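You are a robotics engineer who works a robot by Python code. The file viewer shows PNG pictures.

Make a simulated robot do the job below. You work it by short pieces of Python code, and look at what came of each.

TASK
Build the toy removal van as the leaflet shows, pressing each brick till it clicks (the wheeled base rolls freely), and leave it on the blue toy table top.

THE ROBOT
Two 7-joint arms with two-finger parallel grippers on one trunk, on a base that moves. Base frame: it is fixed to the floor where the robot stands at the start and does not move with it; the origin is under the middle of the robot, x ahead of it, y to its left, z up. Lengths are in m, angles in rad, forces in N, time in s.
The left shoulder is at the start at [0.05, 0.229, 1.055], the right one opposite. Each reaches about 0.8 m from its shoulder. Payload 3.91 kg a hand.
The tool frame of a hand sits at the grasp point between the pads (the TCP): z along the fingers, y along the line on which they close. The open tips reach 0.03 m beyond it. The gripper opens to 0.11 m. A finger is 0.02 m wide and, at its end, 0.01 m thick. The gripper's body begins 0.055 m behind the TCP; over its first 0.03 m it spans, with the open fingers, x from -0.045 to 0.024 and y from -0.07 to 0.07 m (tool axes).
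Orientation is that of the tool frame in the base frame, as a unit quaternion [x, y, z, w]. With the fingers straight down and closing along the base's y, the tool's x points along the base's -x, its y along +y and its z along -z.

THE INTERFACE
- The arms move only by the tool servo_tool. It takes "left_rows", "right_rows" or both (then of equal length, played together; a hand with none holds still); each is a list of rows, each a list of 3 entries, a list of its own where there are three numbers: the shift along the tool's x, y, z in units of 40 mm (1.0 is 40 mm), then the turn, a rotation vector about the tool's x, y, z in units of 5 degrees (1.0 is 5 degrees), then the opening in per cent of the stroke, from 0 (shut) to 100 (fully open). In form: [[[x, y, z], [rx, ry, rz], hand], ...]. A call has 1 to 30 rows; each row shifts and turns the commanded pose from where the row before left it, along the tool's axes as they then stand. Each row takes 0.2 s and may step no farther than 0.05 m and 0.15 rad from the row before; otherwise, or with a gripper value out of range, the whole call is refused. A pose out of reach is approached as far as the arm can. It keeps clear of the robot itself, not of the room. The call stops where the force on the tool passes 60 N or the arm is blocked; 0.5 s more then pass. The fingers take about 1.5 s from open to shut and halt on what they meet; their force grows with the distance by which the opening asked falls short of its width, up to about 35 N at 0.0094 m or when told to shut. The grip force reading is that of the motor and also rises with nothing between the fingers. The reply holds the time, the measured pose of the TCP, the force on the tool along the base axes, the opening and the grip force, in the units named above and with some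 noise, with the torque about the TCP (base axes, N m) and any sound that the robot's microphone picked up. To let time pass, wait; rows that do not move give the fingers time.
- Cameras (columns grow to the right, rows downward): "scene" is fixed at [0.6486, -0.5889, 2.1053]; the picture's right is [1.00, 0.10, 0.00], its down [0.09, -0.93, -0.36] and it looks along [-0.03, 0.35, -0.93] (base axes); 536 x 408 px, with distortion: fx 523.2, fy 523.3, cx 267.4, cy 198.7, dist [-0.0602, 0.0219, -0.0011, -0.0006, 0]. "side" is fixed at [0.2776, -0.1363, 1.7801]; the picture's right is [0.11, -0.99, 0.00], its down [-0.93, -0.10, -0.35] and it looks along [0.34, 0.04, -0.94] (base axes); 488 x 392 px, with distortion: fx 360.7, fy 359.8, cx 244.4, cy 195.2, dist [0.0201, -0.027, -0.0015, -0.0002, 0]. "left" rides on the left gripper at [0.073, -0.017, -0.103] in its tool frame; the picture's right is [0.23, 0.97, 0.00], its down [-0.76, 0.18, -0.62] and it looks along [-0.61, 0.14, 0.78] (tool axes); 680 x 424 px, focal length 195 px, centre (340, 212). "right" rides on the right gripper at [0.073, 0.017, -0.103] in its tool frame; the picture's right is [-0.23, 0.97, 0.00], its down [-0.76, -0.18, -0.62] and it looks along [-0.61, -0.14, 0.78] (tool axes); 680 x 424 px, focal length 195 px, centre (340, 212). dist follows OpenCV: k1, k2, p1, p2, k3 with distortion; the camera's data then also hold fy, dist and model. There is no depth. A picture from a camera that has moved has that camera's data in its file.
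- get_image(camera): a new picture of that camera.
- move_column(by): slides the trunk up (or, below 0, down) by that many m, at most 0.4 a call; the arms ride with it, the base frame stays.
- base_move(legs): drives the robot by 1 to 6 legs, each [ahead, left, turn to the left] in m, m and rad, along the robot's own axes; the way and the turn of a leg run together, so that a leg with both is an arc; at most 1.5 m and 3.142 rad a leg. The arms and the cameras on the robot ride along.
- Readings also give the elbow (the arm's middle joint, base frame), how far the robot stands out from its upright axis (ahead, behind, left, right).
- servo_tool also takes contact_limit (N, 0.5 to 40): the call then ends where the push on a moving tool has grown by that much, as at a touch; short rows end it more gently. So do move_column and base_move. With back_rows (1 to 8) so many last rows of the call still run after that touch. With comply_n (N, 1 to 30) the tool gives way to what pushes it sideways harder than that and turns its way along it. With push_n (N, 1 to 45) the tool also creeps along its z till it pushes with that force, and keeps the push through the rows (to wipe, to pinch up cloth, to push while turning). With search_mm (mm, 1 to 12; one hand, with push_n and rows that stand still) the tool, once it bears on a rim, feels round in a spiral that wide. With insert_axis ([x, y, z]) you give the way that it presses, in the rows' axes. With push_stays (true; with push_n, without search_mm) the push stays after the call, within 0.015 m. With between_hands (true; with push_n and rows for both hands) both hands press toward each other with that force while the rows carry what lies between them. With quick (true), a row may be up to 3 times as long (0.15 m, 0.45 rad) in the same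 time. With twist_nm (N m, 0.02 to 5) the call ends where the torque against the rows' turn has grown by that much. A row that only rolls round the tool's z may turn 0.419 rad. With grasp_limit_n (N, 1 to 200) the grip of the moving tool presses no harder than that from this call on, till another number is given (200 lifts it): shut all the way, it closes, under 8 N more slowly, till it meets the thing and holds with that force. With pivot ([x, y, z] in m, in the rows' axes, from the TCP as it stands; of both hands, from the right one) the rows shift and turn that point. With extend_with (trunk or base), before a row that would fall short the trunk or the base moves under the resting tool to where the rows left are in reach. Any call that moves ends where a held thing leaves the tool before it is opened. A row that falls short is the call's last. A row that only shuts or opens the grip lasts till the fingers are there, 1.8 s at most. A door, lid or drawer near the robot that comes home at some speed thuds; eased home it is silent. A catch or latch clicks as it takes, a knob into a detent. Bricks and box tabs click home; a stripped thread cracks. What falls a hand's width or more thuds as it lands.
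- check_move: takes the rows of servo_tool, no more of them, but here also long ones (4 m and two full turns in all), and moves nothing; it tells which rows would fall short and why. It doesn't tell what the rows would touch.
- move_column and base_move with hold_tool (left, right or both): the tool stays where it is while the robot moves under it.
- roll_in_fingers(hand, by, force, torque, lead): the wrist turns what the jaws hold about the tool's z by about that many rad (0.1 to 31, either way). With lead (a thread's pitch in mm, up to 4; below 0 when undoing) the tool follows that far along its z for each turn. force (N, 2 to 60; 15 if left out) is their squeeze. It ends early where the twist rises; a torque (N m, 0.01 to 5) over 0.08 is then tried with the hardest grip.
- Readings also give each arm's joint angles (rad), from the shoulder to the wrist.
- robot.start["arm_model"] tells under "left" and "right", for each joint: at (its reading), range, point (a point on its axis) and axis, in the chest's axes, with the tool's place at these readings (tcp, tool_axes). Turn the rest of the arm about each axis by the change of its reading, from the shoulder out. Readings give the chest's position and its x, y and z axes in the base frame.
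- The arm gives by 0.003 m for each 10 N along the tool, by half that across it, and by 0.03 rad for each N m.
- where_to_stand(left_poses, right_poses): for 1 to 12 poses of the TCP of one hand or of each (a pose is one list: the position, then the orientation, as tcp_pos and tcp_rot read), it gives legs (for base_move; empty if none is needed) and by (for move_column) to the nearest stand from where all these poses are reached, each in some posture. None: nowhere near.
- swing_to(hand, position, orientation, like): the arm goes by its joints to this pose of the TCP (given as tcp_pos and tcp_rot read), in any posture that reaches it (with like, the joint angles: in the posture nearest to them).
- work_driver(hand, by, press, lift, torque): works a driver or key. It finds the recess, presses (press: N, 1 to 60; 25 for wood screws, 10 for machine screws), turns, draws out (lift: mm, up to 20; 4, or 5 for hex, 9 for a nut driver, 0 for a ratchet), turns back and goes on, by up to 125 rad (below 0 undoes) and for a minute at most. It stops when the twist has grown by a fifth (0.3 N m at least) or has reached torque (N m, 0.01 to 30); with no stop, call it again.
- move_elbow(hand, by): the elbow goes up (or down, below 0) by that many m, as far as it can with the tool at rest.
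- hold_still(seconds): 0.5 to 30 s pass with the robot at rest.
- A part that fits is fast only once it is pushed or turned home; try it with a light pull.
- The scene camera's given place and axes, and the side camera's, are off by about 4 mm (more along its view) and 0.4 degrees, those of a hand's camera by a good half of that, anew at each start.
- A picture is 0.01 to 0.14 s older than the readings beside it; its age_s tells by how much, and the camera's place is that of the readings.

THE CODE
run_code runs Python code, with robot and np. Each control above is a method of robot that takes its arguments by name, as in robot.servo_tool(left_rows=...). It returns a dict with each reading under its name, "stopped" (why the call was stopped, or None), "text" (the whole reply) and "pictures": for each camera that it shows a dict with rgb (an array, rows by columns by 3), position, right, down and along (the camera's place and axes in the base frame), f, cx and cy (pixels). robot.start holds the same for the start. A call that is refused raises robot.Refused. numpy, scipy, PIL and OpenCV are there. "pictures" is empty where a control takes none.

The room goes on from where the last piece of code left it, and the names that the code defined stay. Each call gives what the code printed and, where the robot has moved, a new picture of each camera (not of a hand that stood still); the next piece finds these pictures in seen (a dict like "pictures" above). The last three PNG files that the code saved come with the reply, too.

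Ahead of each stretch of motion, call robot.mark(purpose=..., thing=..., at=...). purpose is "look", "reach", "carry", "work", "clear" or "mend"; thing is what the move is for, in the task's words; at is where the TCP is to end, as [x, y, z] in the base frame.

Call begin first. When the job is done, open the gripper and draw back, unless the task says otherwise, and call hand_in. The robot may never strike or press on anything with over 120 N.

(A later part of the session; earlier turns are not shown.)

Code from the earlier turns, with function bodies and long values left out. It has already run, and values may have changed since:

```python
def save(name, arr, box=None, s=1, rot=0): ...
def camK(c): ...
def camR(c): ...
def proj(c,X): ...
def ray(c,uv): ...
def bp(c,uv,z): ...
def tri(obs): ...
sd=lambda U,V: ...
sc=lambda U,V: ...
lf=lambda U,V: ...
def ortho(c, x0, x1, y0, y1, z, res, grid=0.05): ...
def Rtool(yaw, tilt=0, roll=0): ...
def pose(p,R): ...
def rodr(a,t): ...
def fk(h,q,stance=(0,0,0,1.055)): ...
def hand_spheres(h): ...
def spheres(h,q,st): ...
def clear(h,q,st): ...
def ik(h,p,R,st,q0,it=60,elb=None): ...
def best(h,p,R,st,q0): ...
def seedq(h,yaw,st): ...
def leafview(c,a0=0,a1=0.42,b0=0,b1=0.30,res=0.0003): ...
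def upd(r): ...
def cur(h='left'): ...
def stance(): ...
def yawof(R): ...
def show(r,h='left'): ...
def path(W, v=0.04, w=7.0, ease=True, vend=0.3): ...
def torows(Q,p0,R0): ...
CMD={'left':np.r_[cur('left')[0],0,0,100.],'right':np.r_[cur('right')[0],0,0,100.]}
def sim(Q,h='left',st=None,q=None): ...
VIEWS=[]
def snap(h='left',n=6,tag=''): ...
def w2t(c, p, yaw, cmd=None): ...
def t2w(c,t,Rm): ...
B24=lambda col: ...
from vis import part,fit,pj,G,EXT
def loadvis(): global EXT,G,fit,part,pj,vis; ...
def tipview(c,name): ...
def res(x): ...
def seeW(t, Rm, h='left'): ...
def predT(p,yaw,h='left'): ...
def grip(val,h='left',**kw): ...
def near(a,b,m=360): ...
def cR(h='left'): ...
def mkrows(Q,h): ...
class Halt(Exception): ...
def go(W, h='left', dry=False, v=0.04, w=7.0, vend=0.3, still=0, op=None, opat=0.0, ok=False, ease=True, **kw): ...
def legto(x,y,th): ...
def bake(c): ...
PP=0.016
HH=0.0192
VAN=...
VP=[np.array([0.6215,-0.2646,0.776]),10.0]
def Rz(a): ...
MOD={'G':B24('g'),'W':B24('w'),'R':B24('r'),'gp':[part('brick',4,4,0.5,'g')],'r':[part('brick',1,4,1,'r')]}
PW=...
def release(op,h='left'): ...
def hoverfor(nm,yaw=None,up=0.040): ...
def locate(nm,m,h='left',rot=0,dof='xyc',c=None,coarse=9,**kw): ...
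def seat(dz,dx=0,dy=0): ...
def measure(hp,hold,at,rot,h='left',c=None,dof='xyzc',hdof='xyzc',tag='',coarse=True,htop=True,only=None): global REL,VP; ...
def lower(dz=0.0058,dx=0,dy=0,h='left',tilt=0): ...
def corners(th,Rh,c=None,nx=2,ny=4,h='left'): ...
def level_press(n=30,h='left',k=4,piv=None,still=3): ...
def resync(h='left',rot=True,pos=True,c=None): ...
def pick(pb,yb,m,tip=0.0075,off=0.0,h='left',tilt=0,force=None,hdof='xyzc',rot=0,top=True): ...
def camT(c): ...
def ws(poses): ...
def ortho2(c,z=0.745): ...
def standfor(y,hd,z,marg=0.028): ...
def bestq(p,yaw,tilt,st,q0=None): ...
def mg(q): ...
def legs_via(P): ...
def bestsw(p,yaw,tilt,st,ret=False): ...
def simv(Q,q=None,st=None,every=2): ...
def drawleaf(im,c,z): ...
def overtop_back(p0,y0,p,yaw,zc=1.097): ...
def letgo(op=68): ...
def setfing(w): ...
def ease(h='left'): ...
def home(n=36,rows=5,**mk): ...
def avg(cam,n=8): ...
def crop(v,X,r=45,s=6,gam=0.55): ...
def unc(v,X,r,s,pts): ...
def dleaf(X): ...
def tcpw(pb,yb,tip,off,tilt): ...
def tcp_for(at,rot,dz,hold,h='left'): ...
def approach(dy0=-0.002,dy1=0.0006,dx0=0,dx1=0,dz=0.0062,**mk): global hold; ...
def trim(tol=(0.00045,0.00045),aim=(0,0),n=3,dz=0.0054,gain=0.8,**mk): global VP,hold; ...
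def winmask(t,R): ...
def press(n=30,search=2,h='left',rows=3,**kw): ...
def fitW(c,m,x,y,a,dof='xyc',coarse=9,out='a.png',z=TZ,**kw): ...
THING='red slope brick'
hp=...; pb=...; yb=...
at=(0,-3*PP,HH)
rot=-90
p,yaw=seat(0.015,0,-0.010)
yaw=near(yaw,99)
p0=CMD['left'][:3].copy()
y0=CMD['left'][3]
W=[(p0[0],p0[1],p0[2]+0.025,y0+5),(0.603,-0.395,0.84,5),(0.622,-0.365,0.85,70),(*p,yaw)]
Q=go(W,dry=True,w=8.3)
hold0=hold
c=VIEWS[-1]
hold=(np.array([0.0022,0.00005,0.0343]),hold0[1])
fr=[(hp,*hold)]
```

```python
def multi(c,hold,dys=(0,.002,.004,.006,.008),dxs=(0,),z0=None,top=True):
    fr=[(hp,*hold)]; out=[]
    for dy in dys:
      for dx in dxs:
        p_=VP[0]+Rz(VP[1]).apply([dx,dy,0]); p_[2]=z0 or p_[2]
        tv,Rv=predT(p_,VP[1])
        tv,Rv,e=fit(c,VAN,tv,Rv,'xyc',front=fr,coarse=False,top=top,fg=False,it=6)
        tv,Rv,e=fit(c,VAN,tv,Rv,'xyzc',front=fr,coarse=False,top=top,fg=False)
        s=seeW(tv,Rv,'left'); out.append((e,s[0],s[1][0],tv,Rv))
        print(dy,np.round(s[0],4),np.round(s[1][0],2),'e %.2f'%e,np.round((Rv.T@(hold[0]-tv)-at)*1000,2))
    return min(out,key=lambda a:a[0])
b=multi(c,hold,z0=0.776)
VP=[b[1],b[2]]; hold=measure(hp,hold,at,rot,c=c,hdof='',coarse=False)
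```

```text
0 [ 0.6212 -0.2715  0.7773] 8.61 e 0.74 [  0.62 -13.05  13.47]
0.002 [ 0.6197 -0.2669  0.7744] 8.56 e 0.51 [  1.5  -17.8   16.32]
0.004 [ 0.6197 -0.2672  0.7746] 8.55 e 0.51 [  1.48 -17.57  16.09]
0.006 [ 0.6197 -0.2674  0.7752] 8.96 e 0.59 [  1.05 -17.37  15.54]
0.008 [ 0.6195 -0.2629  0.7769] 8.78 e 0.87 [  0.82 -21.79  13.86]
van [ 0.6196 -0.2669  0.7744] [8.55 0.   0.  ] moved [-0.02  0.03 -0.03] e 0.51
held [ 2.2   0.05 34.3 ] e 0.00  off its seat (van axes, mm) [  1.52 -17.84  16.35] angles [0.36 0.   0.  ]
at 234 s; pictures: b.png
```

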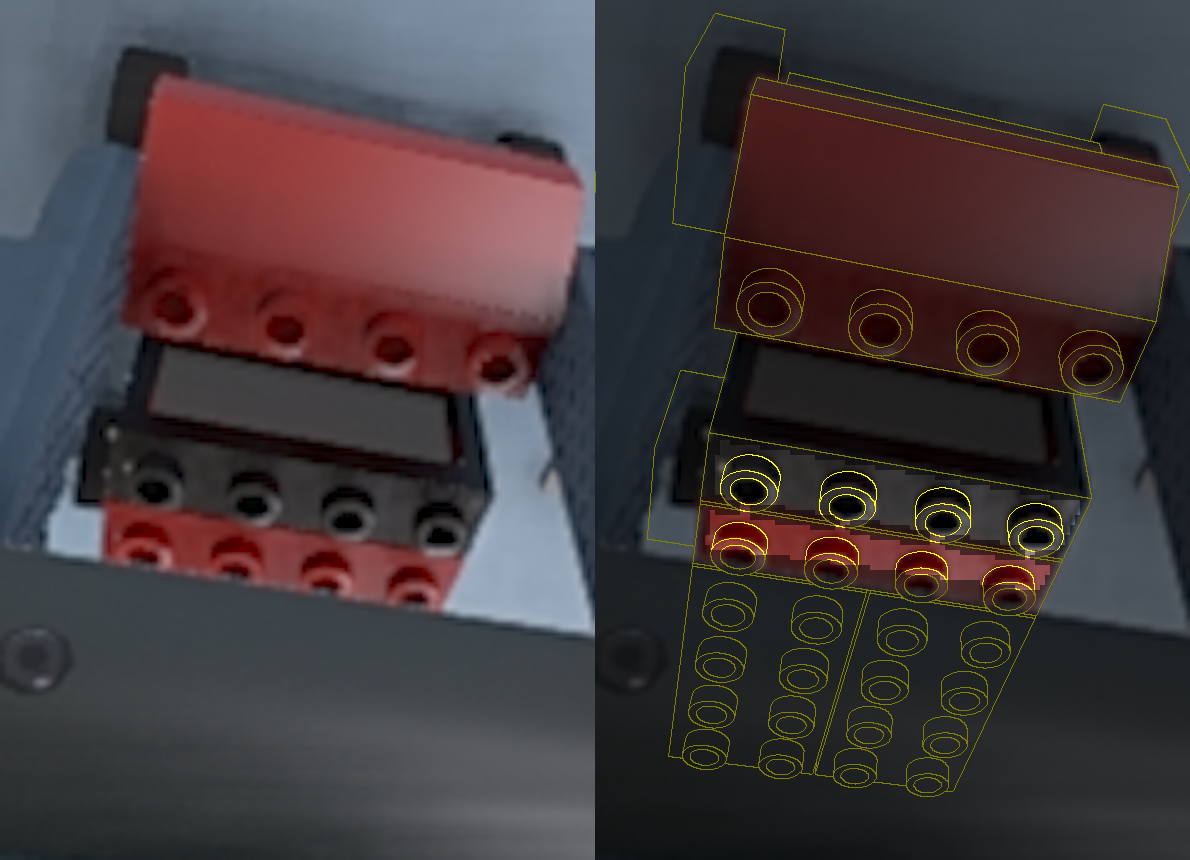

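```python
_measure1=measure
def measure(hp,hold,at,rot,h='left',c=None,tag='',coarse=True,ms=None,**kw):
    global VP
    if not ms: return _measure1(hp,hold,at,rot,h=h,c=c,tag=tag,coarse=coarse,**kw)
    c=c or snap(h,tag=tag); fr=[(hp,*hold)]; out=[]; V0=VP[0].copy()
    for dx,dy in ms:
        tv,Rv=predT(V0+Rz(VP[1]).apply([dx,dy,0]),VP[1])
        tv,Rv,e=fit(c,VAN,tv,Rv,'xy',front=fr,coarse=False,top=True,fg=False,it=5,only=kw.get('only'))
        tv,Rv,e=fit(c,VAN,tv,Rv,'xyzc',front=fr,coarse=False,top=True,fg=False,it=5,only=kw.get('only'))
        s=seeW(tv,Rv,h); out.append((e,s[0],s[1][0]))
    b=min(out,key=lambda a:a[0]); print('starts',[round(o[0],2) for o in out],'van moved',np.round((b[1]-V0)*1000,2)); VP=[b[1],b[2]]
    return _measure1(hp,hold,at,rot,h=h,c=c,tag=tag,coarse=False,**kw)
MS=[(0,0),(0,0.0025),(0,-0.0025)]
approach(-0.003,0.0007,dz=0.006,hdof='',ms=MS)
if trim(tol=(.0004,.0006),aim=(0,0.0002),n=3,hdof='',dz=0.0056,ms=MS): ok=home(36,6,hdof='',ms=MS)
```

```text
t 236.5 p [ 0.6269 -0.3123  0.8338] yaw 98.44 z [-0.0013 -0.0015] F [-0.9, -0.3, 0.6] T [-0.02, 0.02, -0.01] w 0.0624 g 35.0 elb [0.704, -0.0343, 1.106] q [0.288, 1.34, -0.658, 1.908, -1.908, 1.312, 0.482] stop None
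   >> left joints allow a turn about the tool's z of: [3.491, -2.967]
   >> stops so far: 4, the hardest at 107 N
   err mm [ 0.5  -0.8  -0.09] rot [-0.09  0.07  0.15]
starts [0.62, 0.62, 0.89] van moved [0.27 0.83 0.68]
van [ 0.6199 -0.2661  0.7751] [8.8 0.  0. ] moved [ 0.03 -0.07  0.08] e 0.62
held [ 2.2   0.05 34.3 ] e 0.00  off its seat (van axes, mm) [-0.62 -0.01  5.24] angles [-0.25  0.    0.  ]
t 236.9 p [ 0.6275 -0.3121  0.8333] yaw 98.44 z [-0.0013 -0.0015] F [-0.5, 0.3, -0.5] T [-0.01, -0.01, 0.02] w 0.0624 g 35.3 elb [0.7028, -0.0328, 1.1085] q [0.288, 1.342, -0.658, 1.906, -1.906, 1.311, 0.478] stop None
   >> left joints allow a turn about the tool's z of: [3.491, -2.967]
   >> stops so far: 4, the hardest at 107 N
   err mm [ 0.63 -0.84 -0.59] rot [-0.09  0.07  0.15]
starts [0.56, 0.82, 0.75] van moved [-0.38  0.13 -0.02]
van [ 0.6195 -0.266   0.7751] [8.84 0.   0.  ] moved [-0.02  0.03 -0.02] e 0.56
held [ 2.2   0.05 34.3 ] e 0.00  off its seat (van axes, mm) [ 0.22 -0.06  5.29] angles [-0.29  0.    0.  ]
t 238.3 p [ 0.6279 -0.3149  0.8288] yaw 98.44 z [ 0.0023 -0.0126] F [-0.5, -0.7, 34.9] T [0.18, 0.09, 0.06] w 0.0624 g 35.3 elb [0.7036, -0.0346, 1.1056] q [0.286, 1.321, -0.661, 1.881, -1.925, 1.299, 0.469] stop None
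   >> left joints allow a turn about the tool's z of: [3.491, -3.142]
   >> heard: click
   >> stops so far: 4, the hardest at 107 N
   moved mm [ 0.4 -2.8 -4.5] [-0.28, -0.26, 21.28]
starts [0.69, 0.95, 0.67] van moved [ 0.85 -3.1   1.3 ]
van [ 0.6204 -0.269   0.7763] [8.5 0.  0. ] moved [-0.01  0.07 -0.07] e 0.68
held [ 2.2   0.05 34.3 ] e 0.00  off its seat (van axes, mm) [ 0.11  0.23 -0.44] angles [0.05 0.   0.  ]
CLICK
at 238 s; pictures: scene, left, side, b.png
```

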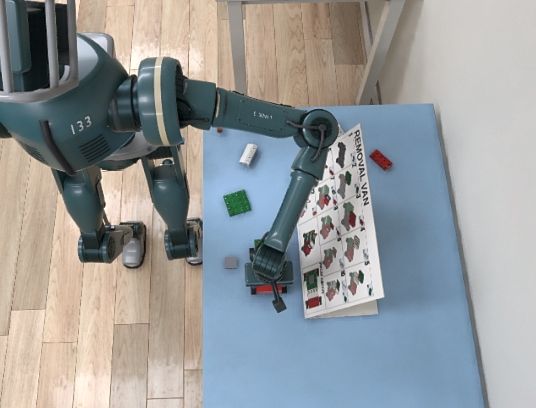

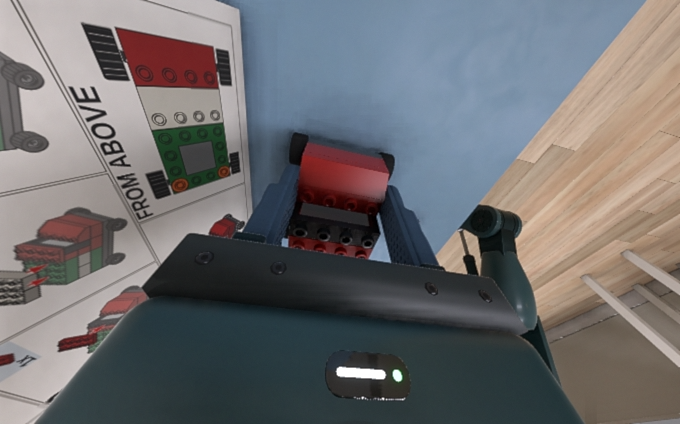

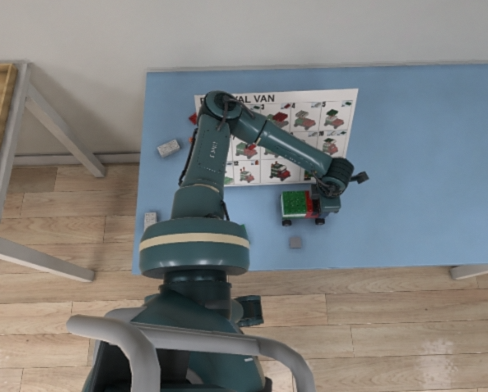

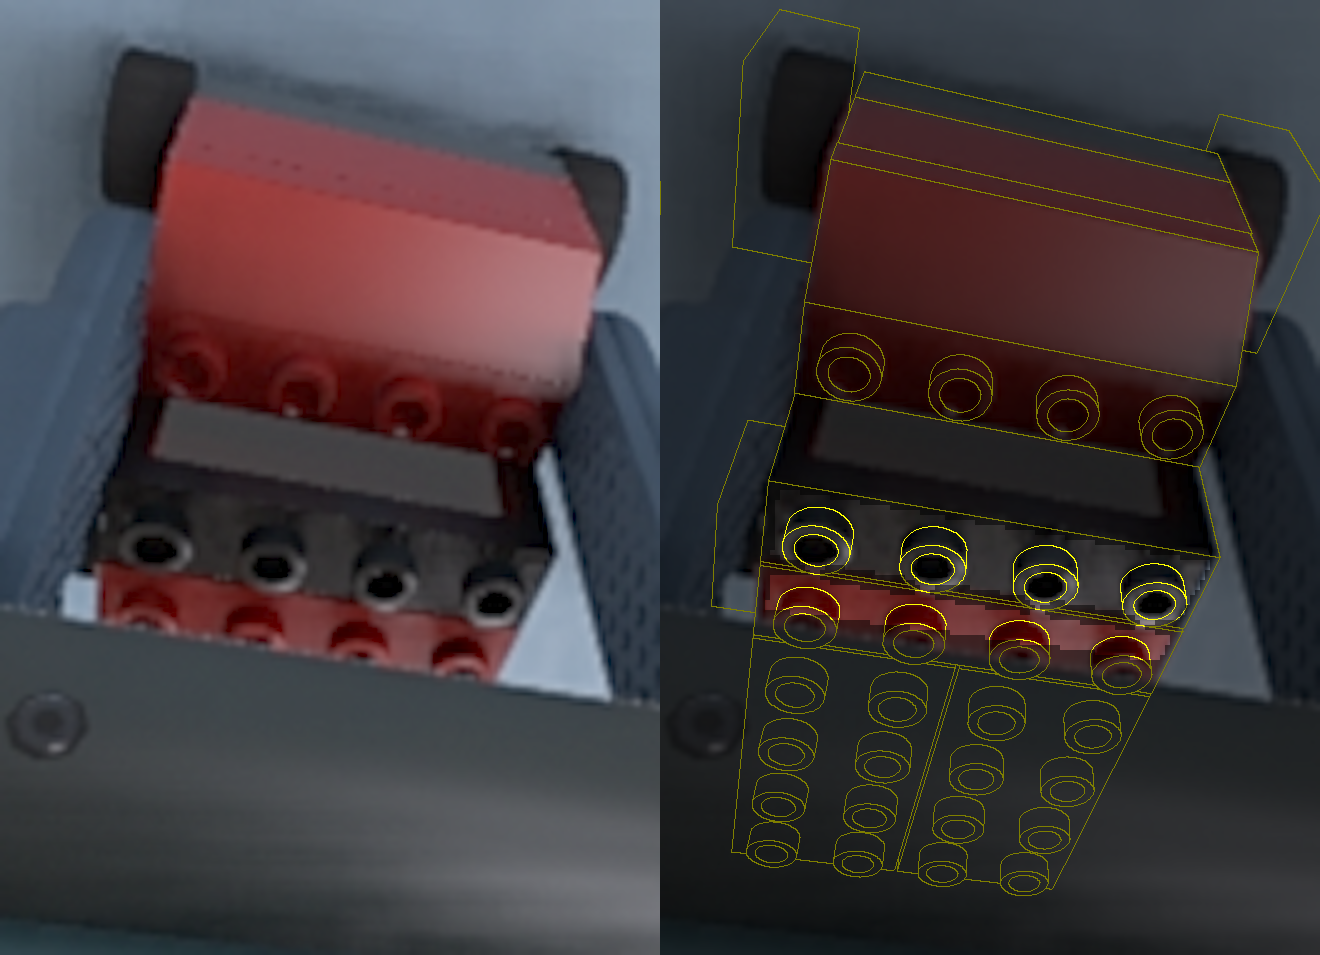

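```python
letgo(68); VP[0][2]=0.776
THING='red 2x4 plate'; hp=MOD['rp']; print(hp)
x=fitW(VIEWS[-9] if VIEWS[-9]['tag'].startswith('win') else [v for v in VIEWS if v['tag']=='win hover'][-1],hp,*PW['rp'],coarse=6); print(x)
p,yaw=hoverfor('rp',up=0.035); p0=CMD['left'][:3].copy()
W=[(p0[0],p0[1]-0.001,0.89,CMD['left'][3]),(0.675,-0.24,1.02,90),(0.79,-0.11,1.095,72),(0.895,0.03,1.085,56),(0.925,0.085,0.98,yaw)]
Q=go(W,dry=True); q=simv(Q)
Q2=path([list(W[-1])+[0,0],[*p,yaw,0,0],[p[0],p[1],0.774,yaw,0,0]],0.03); _=simv(Q2,q=q,every=1)
```

```text
t 239.2 p [ 0.63   -0.3114  0.8268] yaw 98.44 z [-0.0011 -0.0043] F [0.0, 0.2, 1.7] T [-0.1, -0.06, 0.02] w 0.0624 g 34.8 elb [0.7014, -0.0325, 1.1034] q [0.281, 1.335, -0.661, 1.899, -1.92, 1.299, 0.48] stop None
   >> left joints allow a turn about the tool's z of: [3.491, -3.142]
   >> stops so far: 4, the hardest at 107 N
   moved mm [ 2.1  3.5 -2. ] [-0.72, -0.14, 12.63]
t 239.8 p [ 0.6279 -0.3107  0.8278] yaw 98.44 z [-0.0011 -0.0043] F [0.0, -0.1, 0.2] T [0.02, 0.0, -0.03] w 0.0745 g 0.0 elb [0.7014, -0.0325, 1.1034] q [0.279, 1.333, -0.663, 1.899, -1.922, 1.297, 0.48] stop None
   >> left joints allow a turn about the tool's z of: [3.491, -3.142]
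   >> stops so far: 4, the hardest at 107 N
[{'kind': 'brick', 'nx': 2, 'ny': 4, 'h': 0.3333333333333333, 'col': 'r', 'at': array([0., 0., 0.]), 'rot': 0}]
(array([0.91845296, 0.08563629, 0.743     ]), np.float64(48.65210092085993), 0.4618378281593323)
20 rows; model (np.float64(0.051), 14, np.float64(0.0), array([ 1.19,  2.19, -1.66,  1.12, -1.19,  1.31, -2.  ]))
every row is in reach
0 [ 0.628 -0.311  0.828 98.288] q [ 0.28  1.34 -0.66  1.9  -1.92  1.3   0.48] elb [ 0.703 -0.033  1.104] cl 0.059 e 0.0000
2 [ 0.628 -0.312  0.882 98.288] q [ 0.34  1.42 -0.6   1.98 -1.81  1.39  0.49] elb [ 0.709 -0.028  1.131] cl 0.086 e 0.0000
4 [ 0.641 -0.291  0.954 96.01 ] q [ 0.36  1.65 -0.54  2.06 -1.59  1.39  0.41] elb [ 0.71  -0.004  1.2  ] cl 0.109 e 0.0000
6 [ 0.669 -0.248  1.012 90.996] q [ 0.45  1.99 -0.65  2.1  -1.32  1.25  0.13] elb [0.682 0.039 1.29 ] cl 0.107 e 0.0000
8 [ 0.709 -0.199  1.056 84.473] q [ 0.62  2.18 -0.81  2.05 -1.16  1.28 -0.25] elb [0.648 0.084 1.325] cl 0.089 e 0.0000
10 [ 0.757 -0.147  1.087 77.022] q [ 0.75  2.29 -0.94  1.92 -1.11  1.36 -0.63] elb [0.625 0.117 1.33 ] cl 0.063 e 0.0000
12 [ 0.807 -0.089  1.095 69.459] q [ 0.85  2.33 -1.08  1.76 -1.11  1.42 -1.  ] elb [0.614 0.139 1.321] cl 0.054 e 0.0000
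14 [ 8.5500e-01 -2.8000e-02  1.0920e+00  6.2604e+01] q [ 0.92  2.33 -1.2   1.55 -1.14  1.46 -1.35] elb [0.613 0.15  1.307] cl 0.051 e 0.0000
16 [8.980e-01 3.500e-02 1.083e+00 5.535e+01] q [ 0.99  2.29 -1.31  1.3  -1.16  1.49 -1.72] elb [0.621 0.152 1.289] cl 0.062 e 0.0000
18 [ 0.92   0.072  1.022 50.568] q [ 1.11  2.23 -1.52  1.17 -1.19  1.39 -1.92] elb [0.633 0.152 1.258] cl 0.075 e 0.0000
20 [ 0.925  0.085  0.98  48.785] q [ 1.19  2.19 -1.66  1.12 -1.19  1.31 -2.  ] elb [0.64  0.151 1.239] cl 0.081 e 0.0000
0 [ 0.925  0.085  0.98  48.785] q [ 1.19  2.19 -1.66  1.12 -1.19  1.31 -2.  ] elb [0.64  0.151 1.239] cl 0.081 e 0.0000
1 [ 0.924  0.085  0.966 48.785] q [ 1.22  2.18 -1.71  1.13 -1.19  1.28 -2.  ] elb [0.641 0.151 1.235] cl 0.071 e 0.0000
2 [ 0.922  0.086  0.943 48.785] q [ 1.26  2.17 -1.78  1.13 -1.19  1.23 -2.  ] elb [0.643 0.151 1.226] cl 0.055 e 0.0000
3 [ 0.92   0.087  0.915 48.785] q [ 1.31  2.15 -1.88  1.12 -1.19  1.17 -2.  ] elb [0.647 0.148 1.215] cl 0.043 e 0.0000
4 [ 0.918  0.087  0.887 48.785] q [ 1.37  2.12 -1.98  1.1  -1.18  1.11 -2.01] elb [0.651 0.145 1.203] cl 0.042 e 0.0000
5 [ 0.917  0.087  0.86  48.785] q [ 1.44  2.09 -2.09  1.06 -1.16  1.06 -2.03] elb [0.656 0.139 1.19 ] cl 0.051 e 0.0000
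6 [ 0.916  0.088  0.832 48.785] q [ 1.52  2.05 -2.23  1.01 -1.13  1.01 -2.05] elb [0.661 0.132 1.175] cl 0.050 e 0.0000
7 [ 0.916  0.088  0.806 48.785] q [ 1.64  2.02 -2.37  0.95 -1.1   0.97 -2.08] elb [0.666 0.123 1.158] cl 0.035 e 0.0000
8 [ 0.916  0.088  0.786 48.785] q [ 1.75  2.   -2.5   0.89 -1.08  0.94 -2.11] elb [0.669 0.116 1.144] cl 0.025 e 0.0000
9 [ 0.916  0.088  0.774 48.785] q [ 1.88  2.02 -2.55  0.85 -1.17  0.97 -2.1 ] elb [0.665 0.116 1.127] cl 0.020 e 0.0000
at 240 s; pictures: scene, left, side, a.png
```

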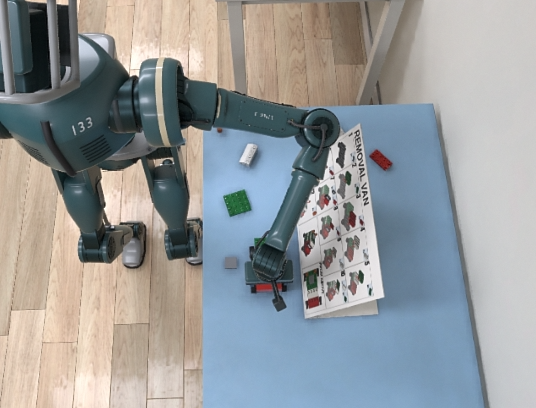

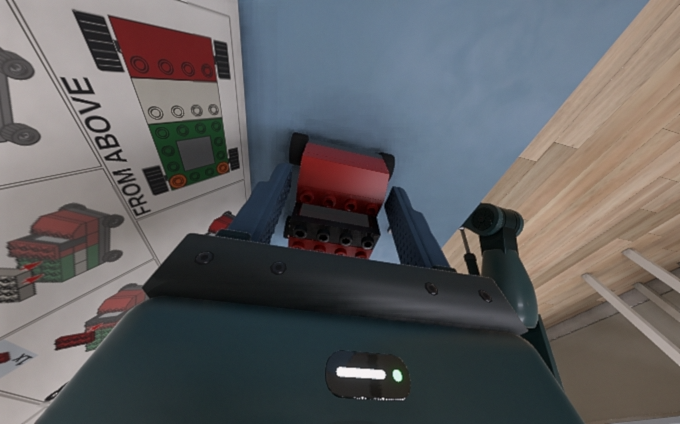

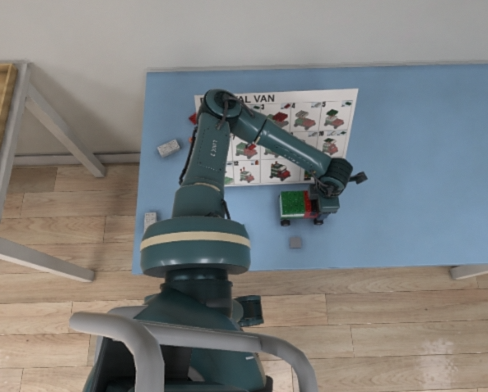

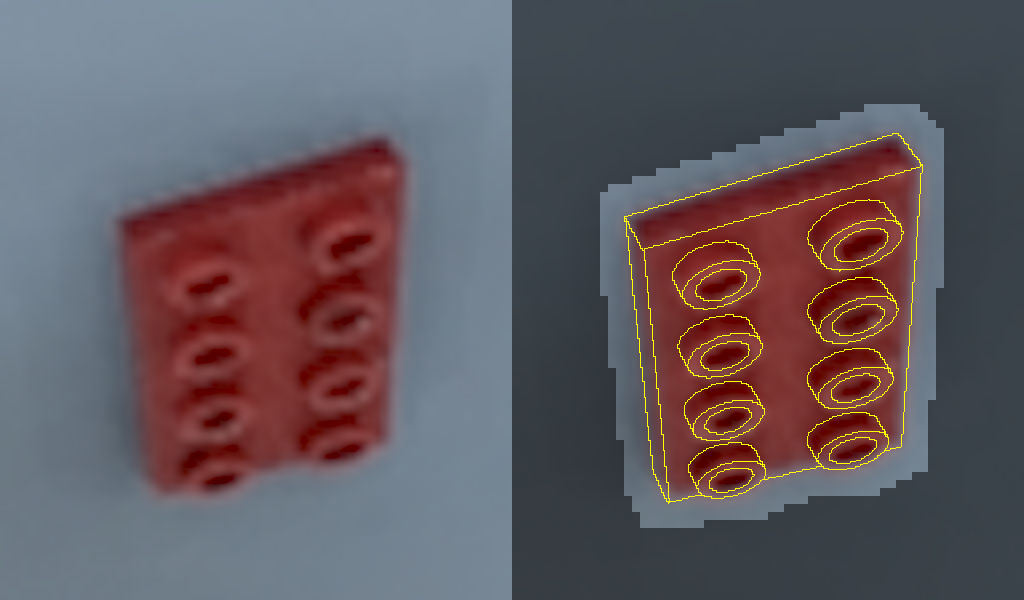

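```python
PW['rp']=(0.917,0.0866,48.7); p,yaw=hoverfor('rp',up=0.030)
robot.mark(purpose='reach',thing=THING,at=list(p))
r=go(W,op=72,opat=0.3)
print('clear',clear('left',np.array(r['left_joint angles']),stance()))
Q2=go([(0.921,0.087,0.90,yaw),(*p,yaw),(p[0],p[1],0.773,yaw)],dry=True,v=0.03); _=simv(Q2,every=1)
```

```text
t 244.1 p [0.9259 0.0861 0.978 ] yaw 48.77 z [-0.0046 -0.0043] F [-0.5, 0.0, -0.7] T [0.02, -0.01, 0.02] w 0.0794 g 0.0 elb [0.642, 0.151, 1.2343] q [1.204, 2.19, -1.665, 1.114, -1.19, 1.326, -2.005] stop None
   >> left joints allow a turn about the tool's z of: [1.047, -5.934]
   >> stops so far: 4, the hardest at 107 N
   err mm [ 0.9  1.1 -2. ] rot [-0.25  0.27 -0.01]
clear 0.08018096807581508
9 rows; model (np.float64(0.019), 9, np.float64(0.0), array([ 1.84,  2.01, -2.55,  0.86, -1.13,  0.96, -2.11]))
every row is in reach
0 [ 0.925  0.085  0.98  48.785] q [ 1.2   2.2  -1.65  1.13 -1.2   1.32 -2.  ] elb [0.639 0.151 1.236] cl 0.081 e 0.0000
1 [ 0.924  0.086  0.966 48.764] q [ 1.22  2.19 -1.7   1.13 -1.2   1.29 -2.  ] elb [0.641 0.151 1.231] cl 0.071 e 0.0000
2 [ 0.923  0.086  0.942 48.73 ] q [ 1.26  2.17 -1.78  1.13 -1.2   1.24 -2.  ] elb [0.643 0.15  1.222] cl 0.056 e 0.0000
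3 [ 0.922  0.087  0.915 48.704] q [ 1.31  2.15 -1.87  1.11 -1.19  1.18 -2.01] elb [0.647 0.148 1.211] cl 0.045 e 0.0000
4 [ 0.92   0.087  0.887 48.7  ] q [ 1.37  2.12 -1.97  1.09 -1.18  1.13 -2.02] elb [0.651 0.144 1.199] cl 0.044 e 0.0000
5 [ 0.919  0.087  0.859 48.7  ] q [ 1.44  2.09 -2.08  1.06 -1.17  1.07 -2.03] elb [0.656 0.138 1.186] cl 0.053 e 0.0000
6 [ 0.918  0.087  0.831 48.7  ] q [ 1.52  2.06 -2.21  1.02 -1.15  1.02 -2.05] elb [0.661 0.132 1.172] cl 0.049 e 0.0000
7 [ 0.917  0.087  0.805 48.7  ] q [ 1.63  2.03 -2.36  0.96 -1.12  0.98 -2.08] elb [0.666 0.123 1.156] cl 0.034 e 0.0000
8 [ 0.917  0.087  0.785 48.7  ] q [ 1.74  2.01 -2.48  0.9  -1.1   0.95 -2.1 ] elb [0.668 0.116 1.142] cl 0.024 e 0.0000
9 [ 0.917  0.087  0.773 48.7  ] q [ 1.84  2.01 -2.55  0.86 -1.13  0.96 -2.11] elb [0.668 0.114 1.129] cl 0.019 e 0.0000
at 244 s; pictures: scene, left, side
```

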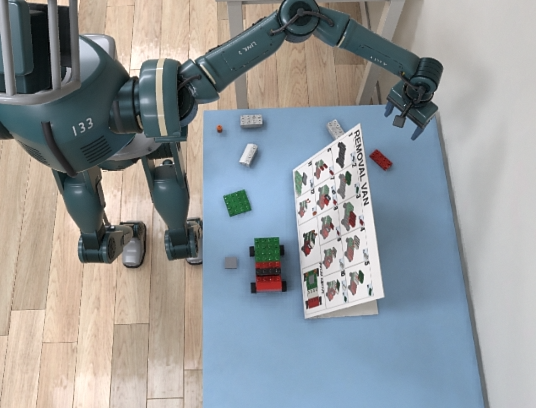

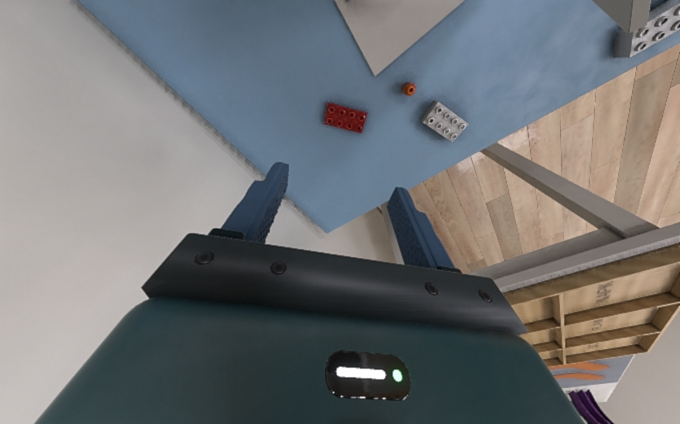

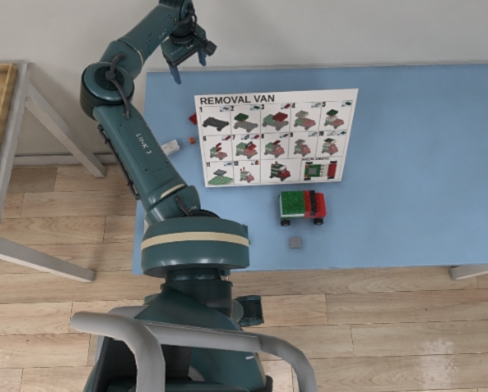

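```python
cB2=snap('left',tag='behind leaflet high 2')
r=go([(0.921,0.087,0.90,yaw),(p[0],p[1],p[2]+0.018,yaw)],v=0.035)
r=upd(robot.move_column(by=-0.02)); show(r); CMD['left'][2]-=0.02
print('clear',clear('left',np.array(r['left_joint angles']),stance()))
pb,yb=locate('rp',hp)
c=VIEWS[-1]; print(camT(c)[0],cur()[0],CMD['left'])
```

```text
t 245.9 p [0.9163 0.0858 0.8157] yaw 48.77 z [-0.0073 -0.0033] F [0.4, 0.0, -0.4] T [0.02, 0.01, 0.01] w 0.0794 g 0.1 elb [0.6635, 0.1266, 1.1633] q [1.606, 2.037, -2.311, 0.97, -1.127, 1.0, -2.065] stop None
   >> left joints allow a turn about the tool's z of: [0.873, -5.585]
   >> stops so far: 4, the hardest at 107 N
   err mm [-0.7 -0.8 -3.8] rot [-0.19  0.42  0.07]
t 246.8 p [0.9159 0.0867 0.7975] yaw 48.77 z [-0.0073 -0.0033] F [-0.1, 0.5, -0.3] T [0.02, -0.03, -0.02] w 0.0794 g 0.1 elb [0.6616, 0.1286, 1.1417] q [1.62, 2.042, -2.309, 0.972, -1.145, 1.004, -2.061] stop None
   >> stops so far: 4, the hardest at 107 N
clear 0.030242577806199905
rp at [0.9179 0.0868 0.7447] yaw 48.74 e 0.51 free z [0.9178 0.0867 0.745 ] gap 0.28
[0.91749613 0.0862775  0.79817287] [0.9159 0.0867 0.7975] [ 0.917   0.0866  0.7995 48.7     0.     72.    ]
at 247 s; pictures: scene, right, left, side, a.png
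```

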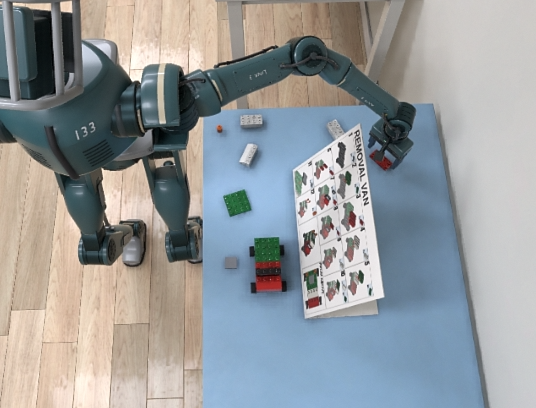

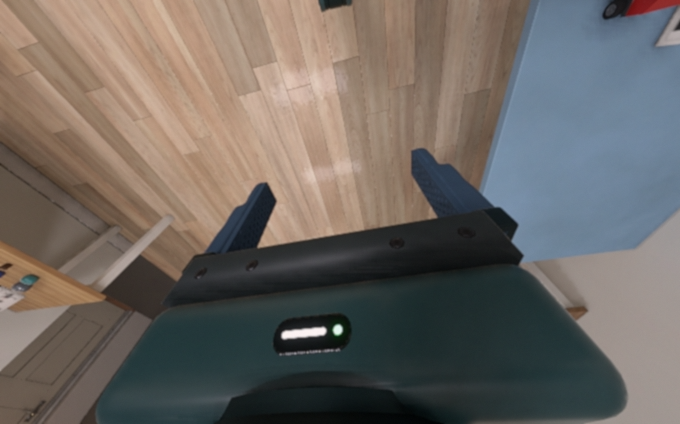

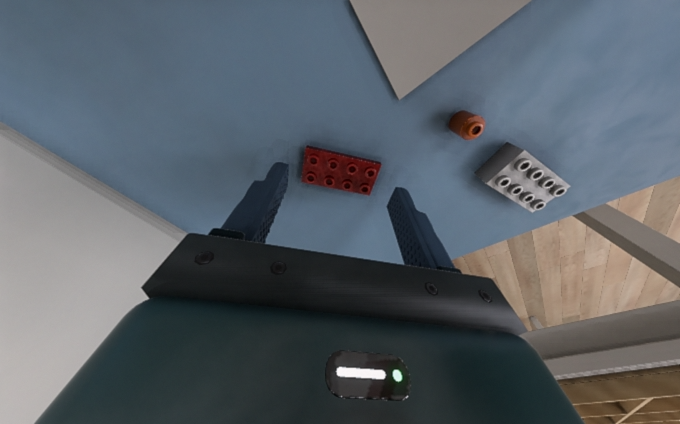

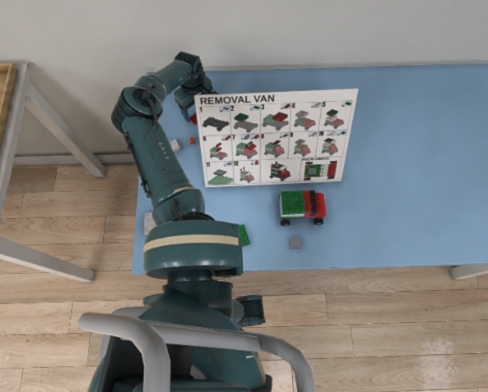

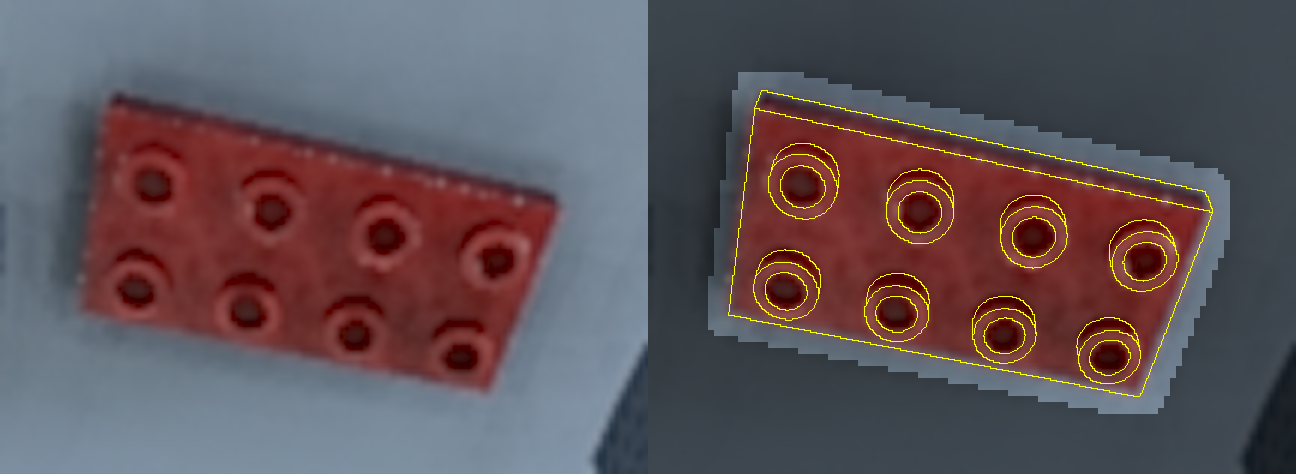

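```python
def lowdown(pb,yb,m,zt=0.0316,off=0.0,h='left',rot=0,tilt=0):
    tgt=pb+[0,0,zt]+Rtool(yb).apply([off,0,0])
    robot.mark(purpose='reach',thing=THING,at=list(tgt))
    mid=tgt+[0,0,0.6*(CMD[h][2]-tgt[2])]
    go([(*mid,yb,tilt),(*tgt,yb,tilt)],h,v=0.004,contact_limit=3,ease=False)
    c=snap(h,tag=THING+' low')
    t,Rm=predT(pb,yb+rot,h)
    t,Rm,e=fit(c,m,t,Rm,'xyzc',out='a.png',coarse=4,it=6)
    t2,Rm2,e2=fit(c,m,t,Rm,'xyzc',coarse=False,top=True)
    print('in tool',np.round(t*1000,2),np.round(t2*1000,2),np.round(seeW(t,Rm,h)[1],2),'e %.2f'%e,'cam z',camT(c)[0][2]); return t,Rm
def gripfit(m,t,Rm,h='left',force=None,top=True,hdof='xyzc'):
    r=grip(0,h,**({'grasp_limit_n':force} if force else {}))
    c=snap(h,tag=THING+' gripped'); t=t.copy(); t[1]=0
    t,Rm,e=fit(c,m,t,Rm,hdof,out='a.png',coarse=4,it=5); print('held (outline)',np.round(t*1000,2),np.round(seeW(t,Rm,h)[1],2),'e %.2f'%e)
    if top: t,Rm,e=fit(c,m,t,Rm,hdof,out='a.png',coarse=False,top=True); print('held',np.round(t*1000,2),np.round(seeW(t,Rm,h)[1],2),'e %.2f'%e)
    return t,Rm
pb[2]=0.7448
t,Rm=lowdown(pb,yb,hp)
```

```text
t 248.4 p [0.9153 0.088  0.7738] yaw 48.77 z [-0.0073 -0.0033] F [0.2, 0.0, -1.0] T [0.02, -0.02, -0.02] w 0.0794 g 0.0 elb [0.6657, 0.1204, 1.1249] q [1.745, 2.016, -2.459, 0.897, -1.117, 0.974, -2.098] stop None
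   >> left joints allow a turn about the tool's z of: [0.873, -5.585]
   >> stops so far: 4, the hardest at 107 N
   err mm [-2.56  1.19 -2.6 ] rot [-0.19  0.42  0.04]
in tool [ 0.76 -0.53 30.1 ] [ 0.75 -0.53 30.09] [48.78  0.    0.  ] e 0.57 cam z 0.7736565113321097
at 248 s; pictures: scene, left, side, a.png
```

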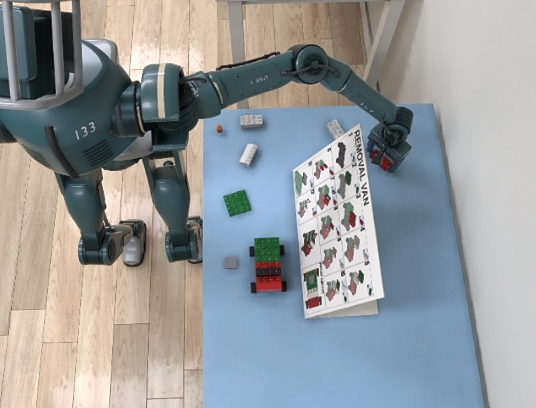

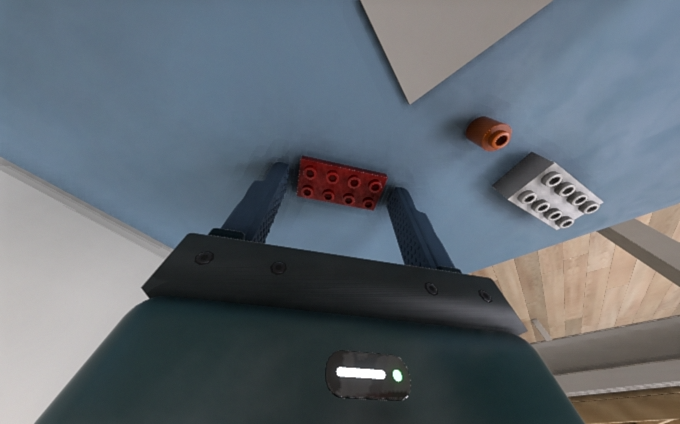

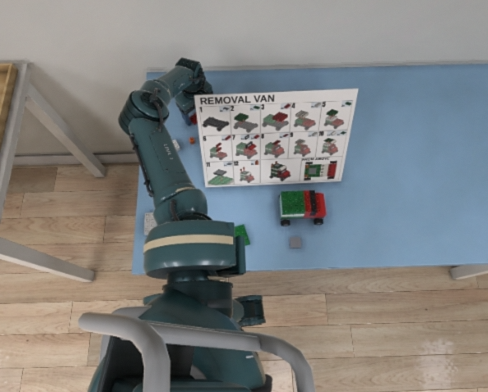

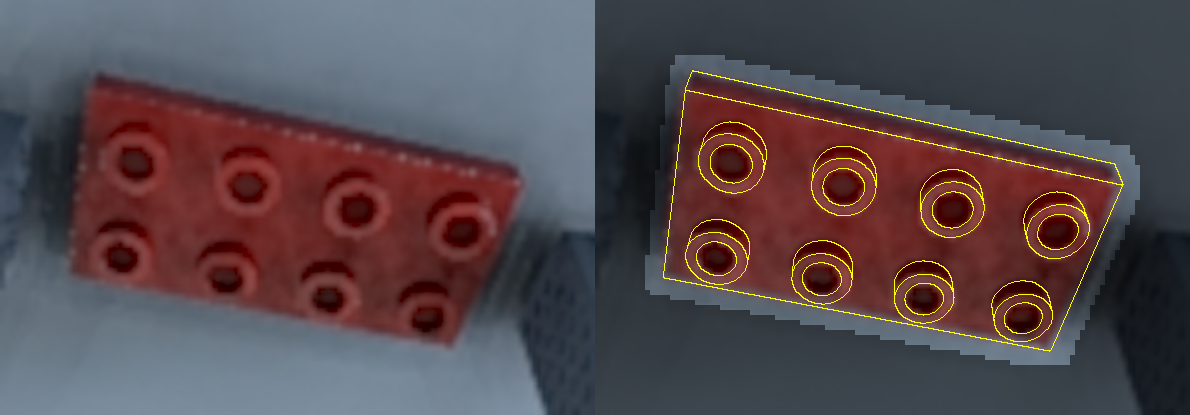

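```python
hold=gripfit(hp,t,Rm)
at=(0,-PP,3*HH); rot=90
p,yaw=seat(0.014,0,-0.003); p0=CMD['left'][:3].copy()
W=[(p0[0]+0.003,p0[1],p0[2]+0.07,CMD['left'][3]),(0.925,0.083,0.99,50),(0.895,0.03,1.087,57),(0.79,-0.11,1.095,73),(0.675,-0.24,1.02,91),(p[0]+0.003,p[1]+0.003,p[2]+0.035,yaw),(*p,yaw)]
Q=go(W,dry=True); _=simv(Q,every=3)
```

```text
t 249.4 p [0.917  0.0875 0.7735] yaw 48.93 z [-0.0028 -0.0035] F [-0.7, 0.3, 0.0] T [-0.02, 0.01, 0.01] w 0.0625 g 35.0 elb [0.6689, 0.12, 1.1277] q [1.738, 2.016, -2.454, 0.906, -1.121, 0.969, -2.093] stop None
   >> left joints allow a turn about the tool's z of: [0.873, -5.585]
   >> stops so far: 4, the hardest at 107 N
held (outline) [ 1.26  0.1  29.8 ] [48.99  0.    0.  ] e 0.55
held [ 1.1   0.13 29.95] [48.93  0.    0.  ] e 0.54
24 rows; model (np.float64(0.022), 0, np.float64(0.0), array([-0.19,  1.54, -0.12,  2.08, -1.75,  1.32,  0.52]))
every row is in reach
0 [ 0.918  0.087  0.776 48.737] q [ 1.72  2.02 -2.44  0.91 -1.12  0.97 -2.09] elb [0.667 0.12  1.129] cl 0.022 e 0.0000
3 [ 0.922  0.087  0.869 48.772] q [ 1.37  2.11 -1.99  1.08 -1.17  1.12 -2.02] elb [0.653 0.142 1.183] cl 0.051 e 0.0000
6 [ 0.925  0.083  0.984 49.896] q [ 1.16  2.21 -1.6   1.13 -1.19  1.36 -1.97] elb [0.637 0.152 1.23 ] cl 0.081 e 0.0000
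9 [9.0000e-01 3.9000e-02 1.0830e+00 5.5919e+01] q [ 0.97  2.3  -1.27  1.27 -1.15  1.53 -1.73] elb [0.621 0.15  1.276] cl 0.063 e 0.0000
12 [ 8.3400e-01 -5.4000e-02  1.0940e+00  6.6532e+01] q [ 0.87  2.35 -1.11  1.63 -1.1   1.48 -1.2 ] elb [0.609 0.145 1.302] cl 0.061 e 0.0000
15 [ 0.762 -0.144  1.089 77.357] q [ 0.73  2.32 -0.9   1.88 -1.06  1.4  -0.66] elb [0.619 0.118 1.32 ] cl 0.061 e 0.0000
18 [ 0.693 -0.221  1.04  88.169] q [ 0.49  2.18 -0.68  2.06 -1.13  1.25 -0.11] elb [0.652 0.064 1.316] cl 0.097 e 0.0000
21 [ 0.638 -0.273  0.955 96.919] q [ 0.12  1.92 -0.41  2.13 -1.41  1.16  0.4 ] elb [ 0.695 -0.002  1.262] cl 0.109 e 0.0000
24 [ 0.623 -0.287  0.878 98.302] q [-0.19  1.54 -0.12  2.08 -1.75  1.32  0.52] elb [ 0.712 -0.011  1.147] cl 0.085 e 0.0000
at 249 s; pictures: scene, left, side, a.png
```

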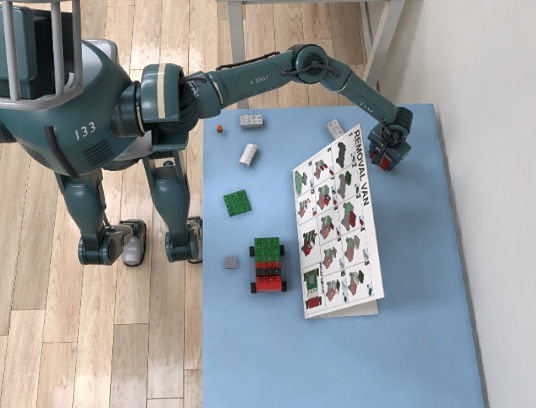

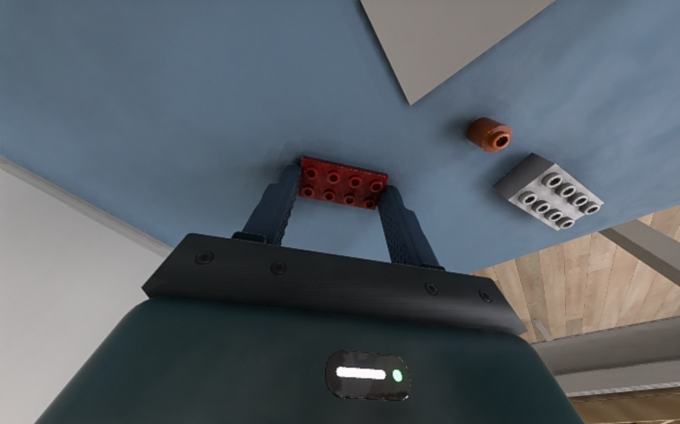

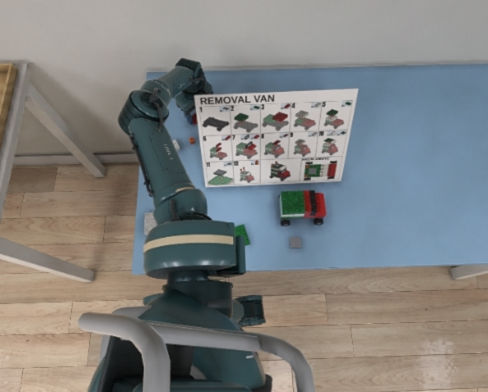

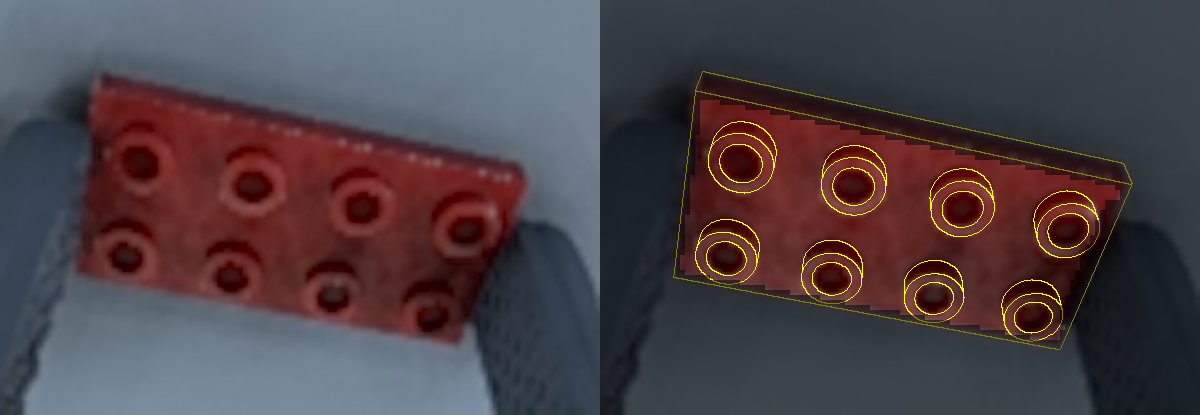

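```python
robot.mark(purpose='carry',thing=THING,at=list(p))
go(W)
hold0=hold
hold=measure(hp,hold,at,rot,tag=THING+' hover',coarse=9)
```

```text
t 254.6 p [ 0.6249 -0.2877  0.8762] yaw 98.60 z [-0.0059  0.0024] F [0.2, -0.6, 0.1] T [0.0, 0.0, -0.02] w 0.0625 g 34.6 elb [0.7131, -0.0136, 1.147] q [0.044, 1.548, -0.353, 2.066, -1.735, 1.309, 0.518] stop None
   >> left joints allow a turn about the tool's z of: [3.491, -2.443]
   >> stops so far: 4, the hardest at 107 N
   err mm [ 1.75 -1.   -1.35] rot [0.14 0.34 0.3 ]
van [ 0.6196 -0.2644  0.7751] [8.26 0.   0.  ] moved [-0.77  4.57 -0.95] e 0.63
held [ 1.06  0.27 30.09] e 0.64  off its seat (van axes, mm) [ 0.05 -7.58 14.81] angles [0.23 0.   0.  ]
at 255 s; pictures: scene, left, side, a.png, b.png
```

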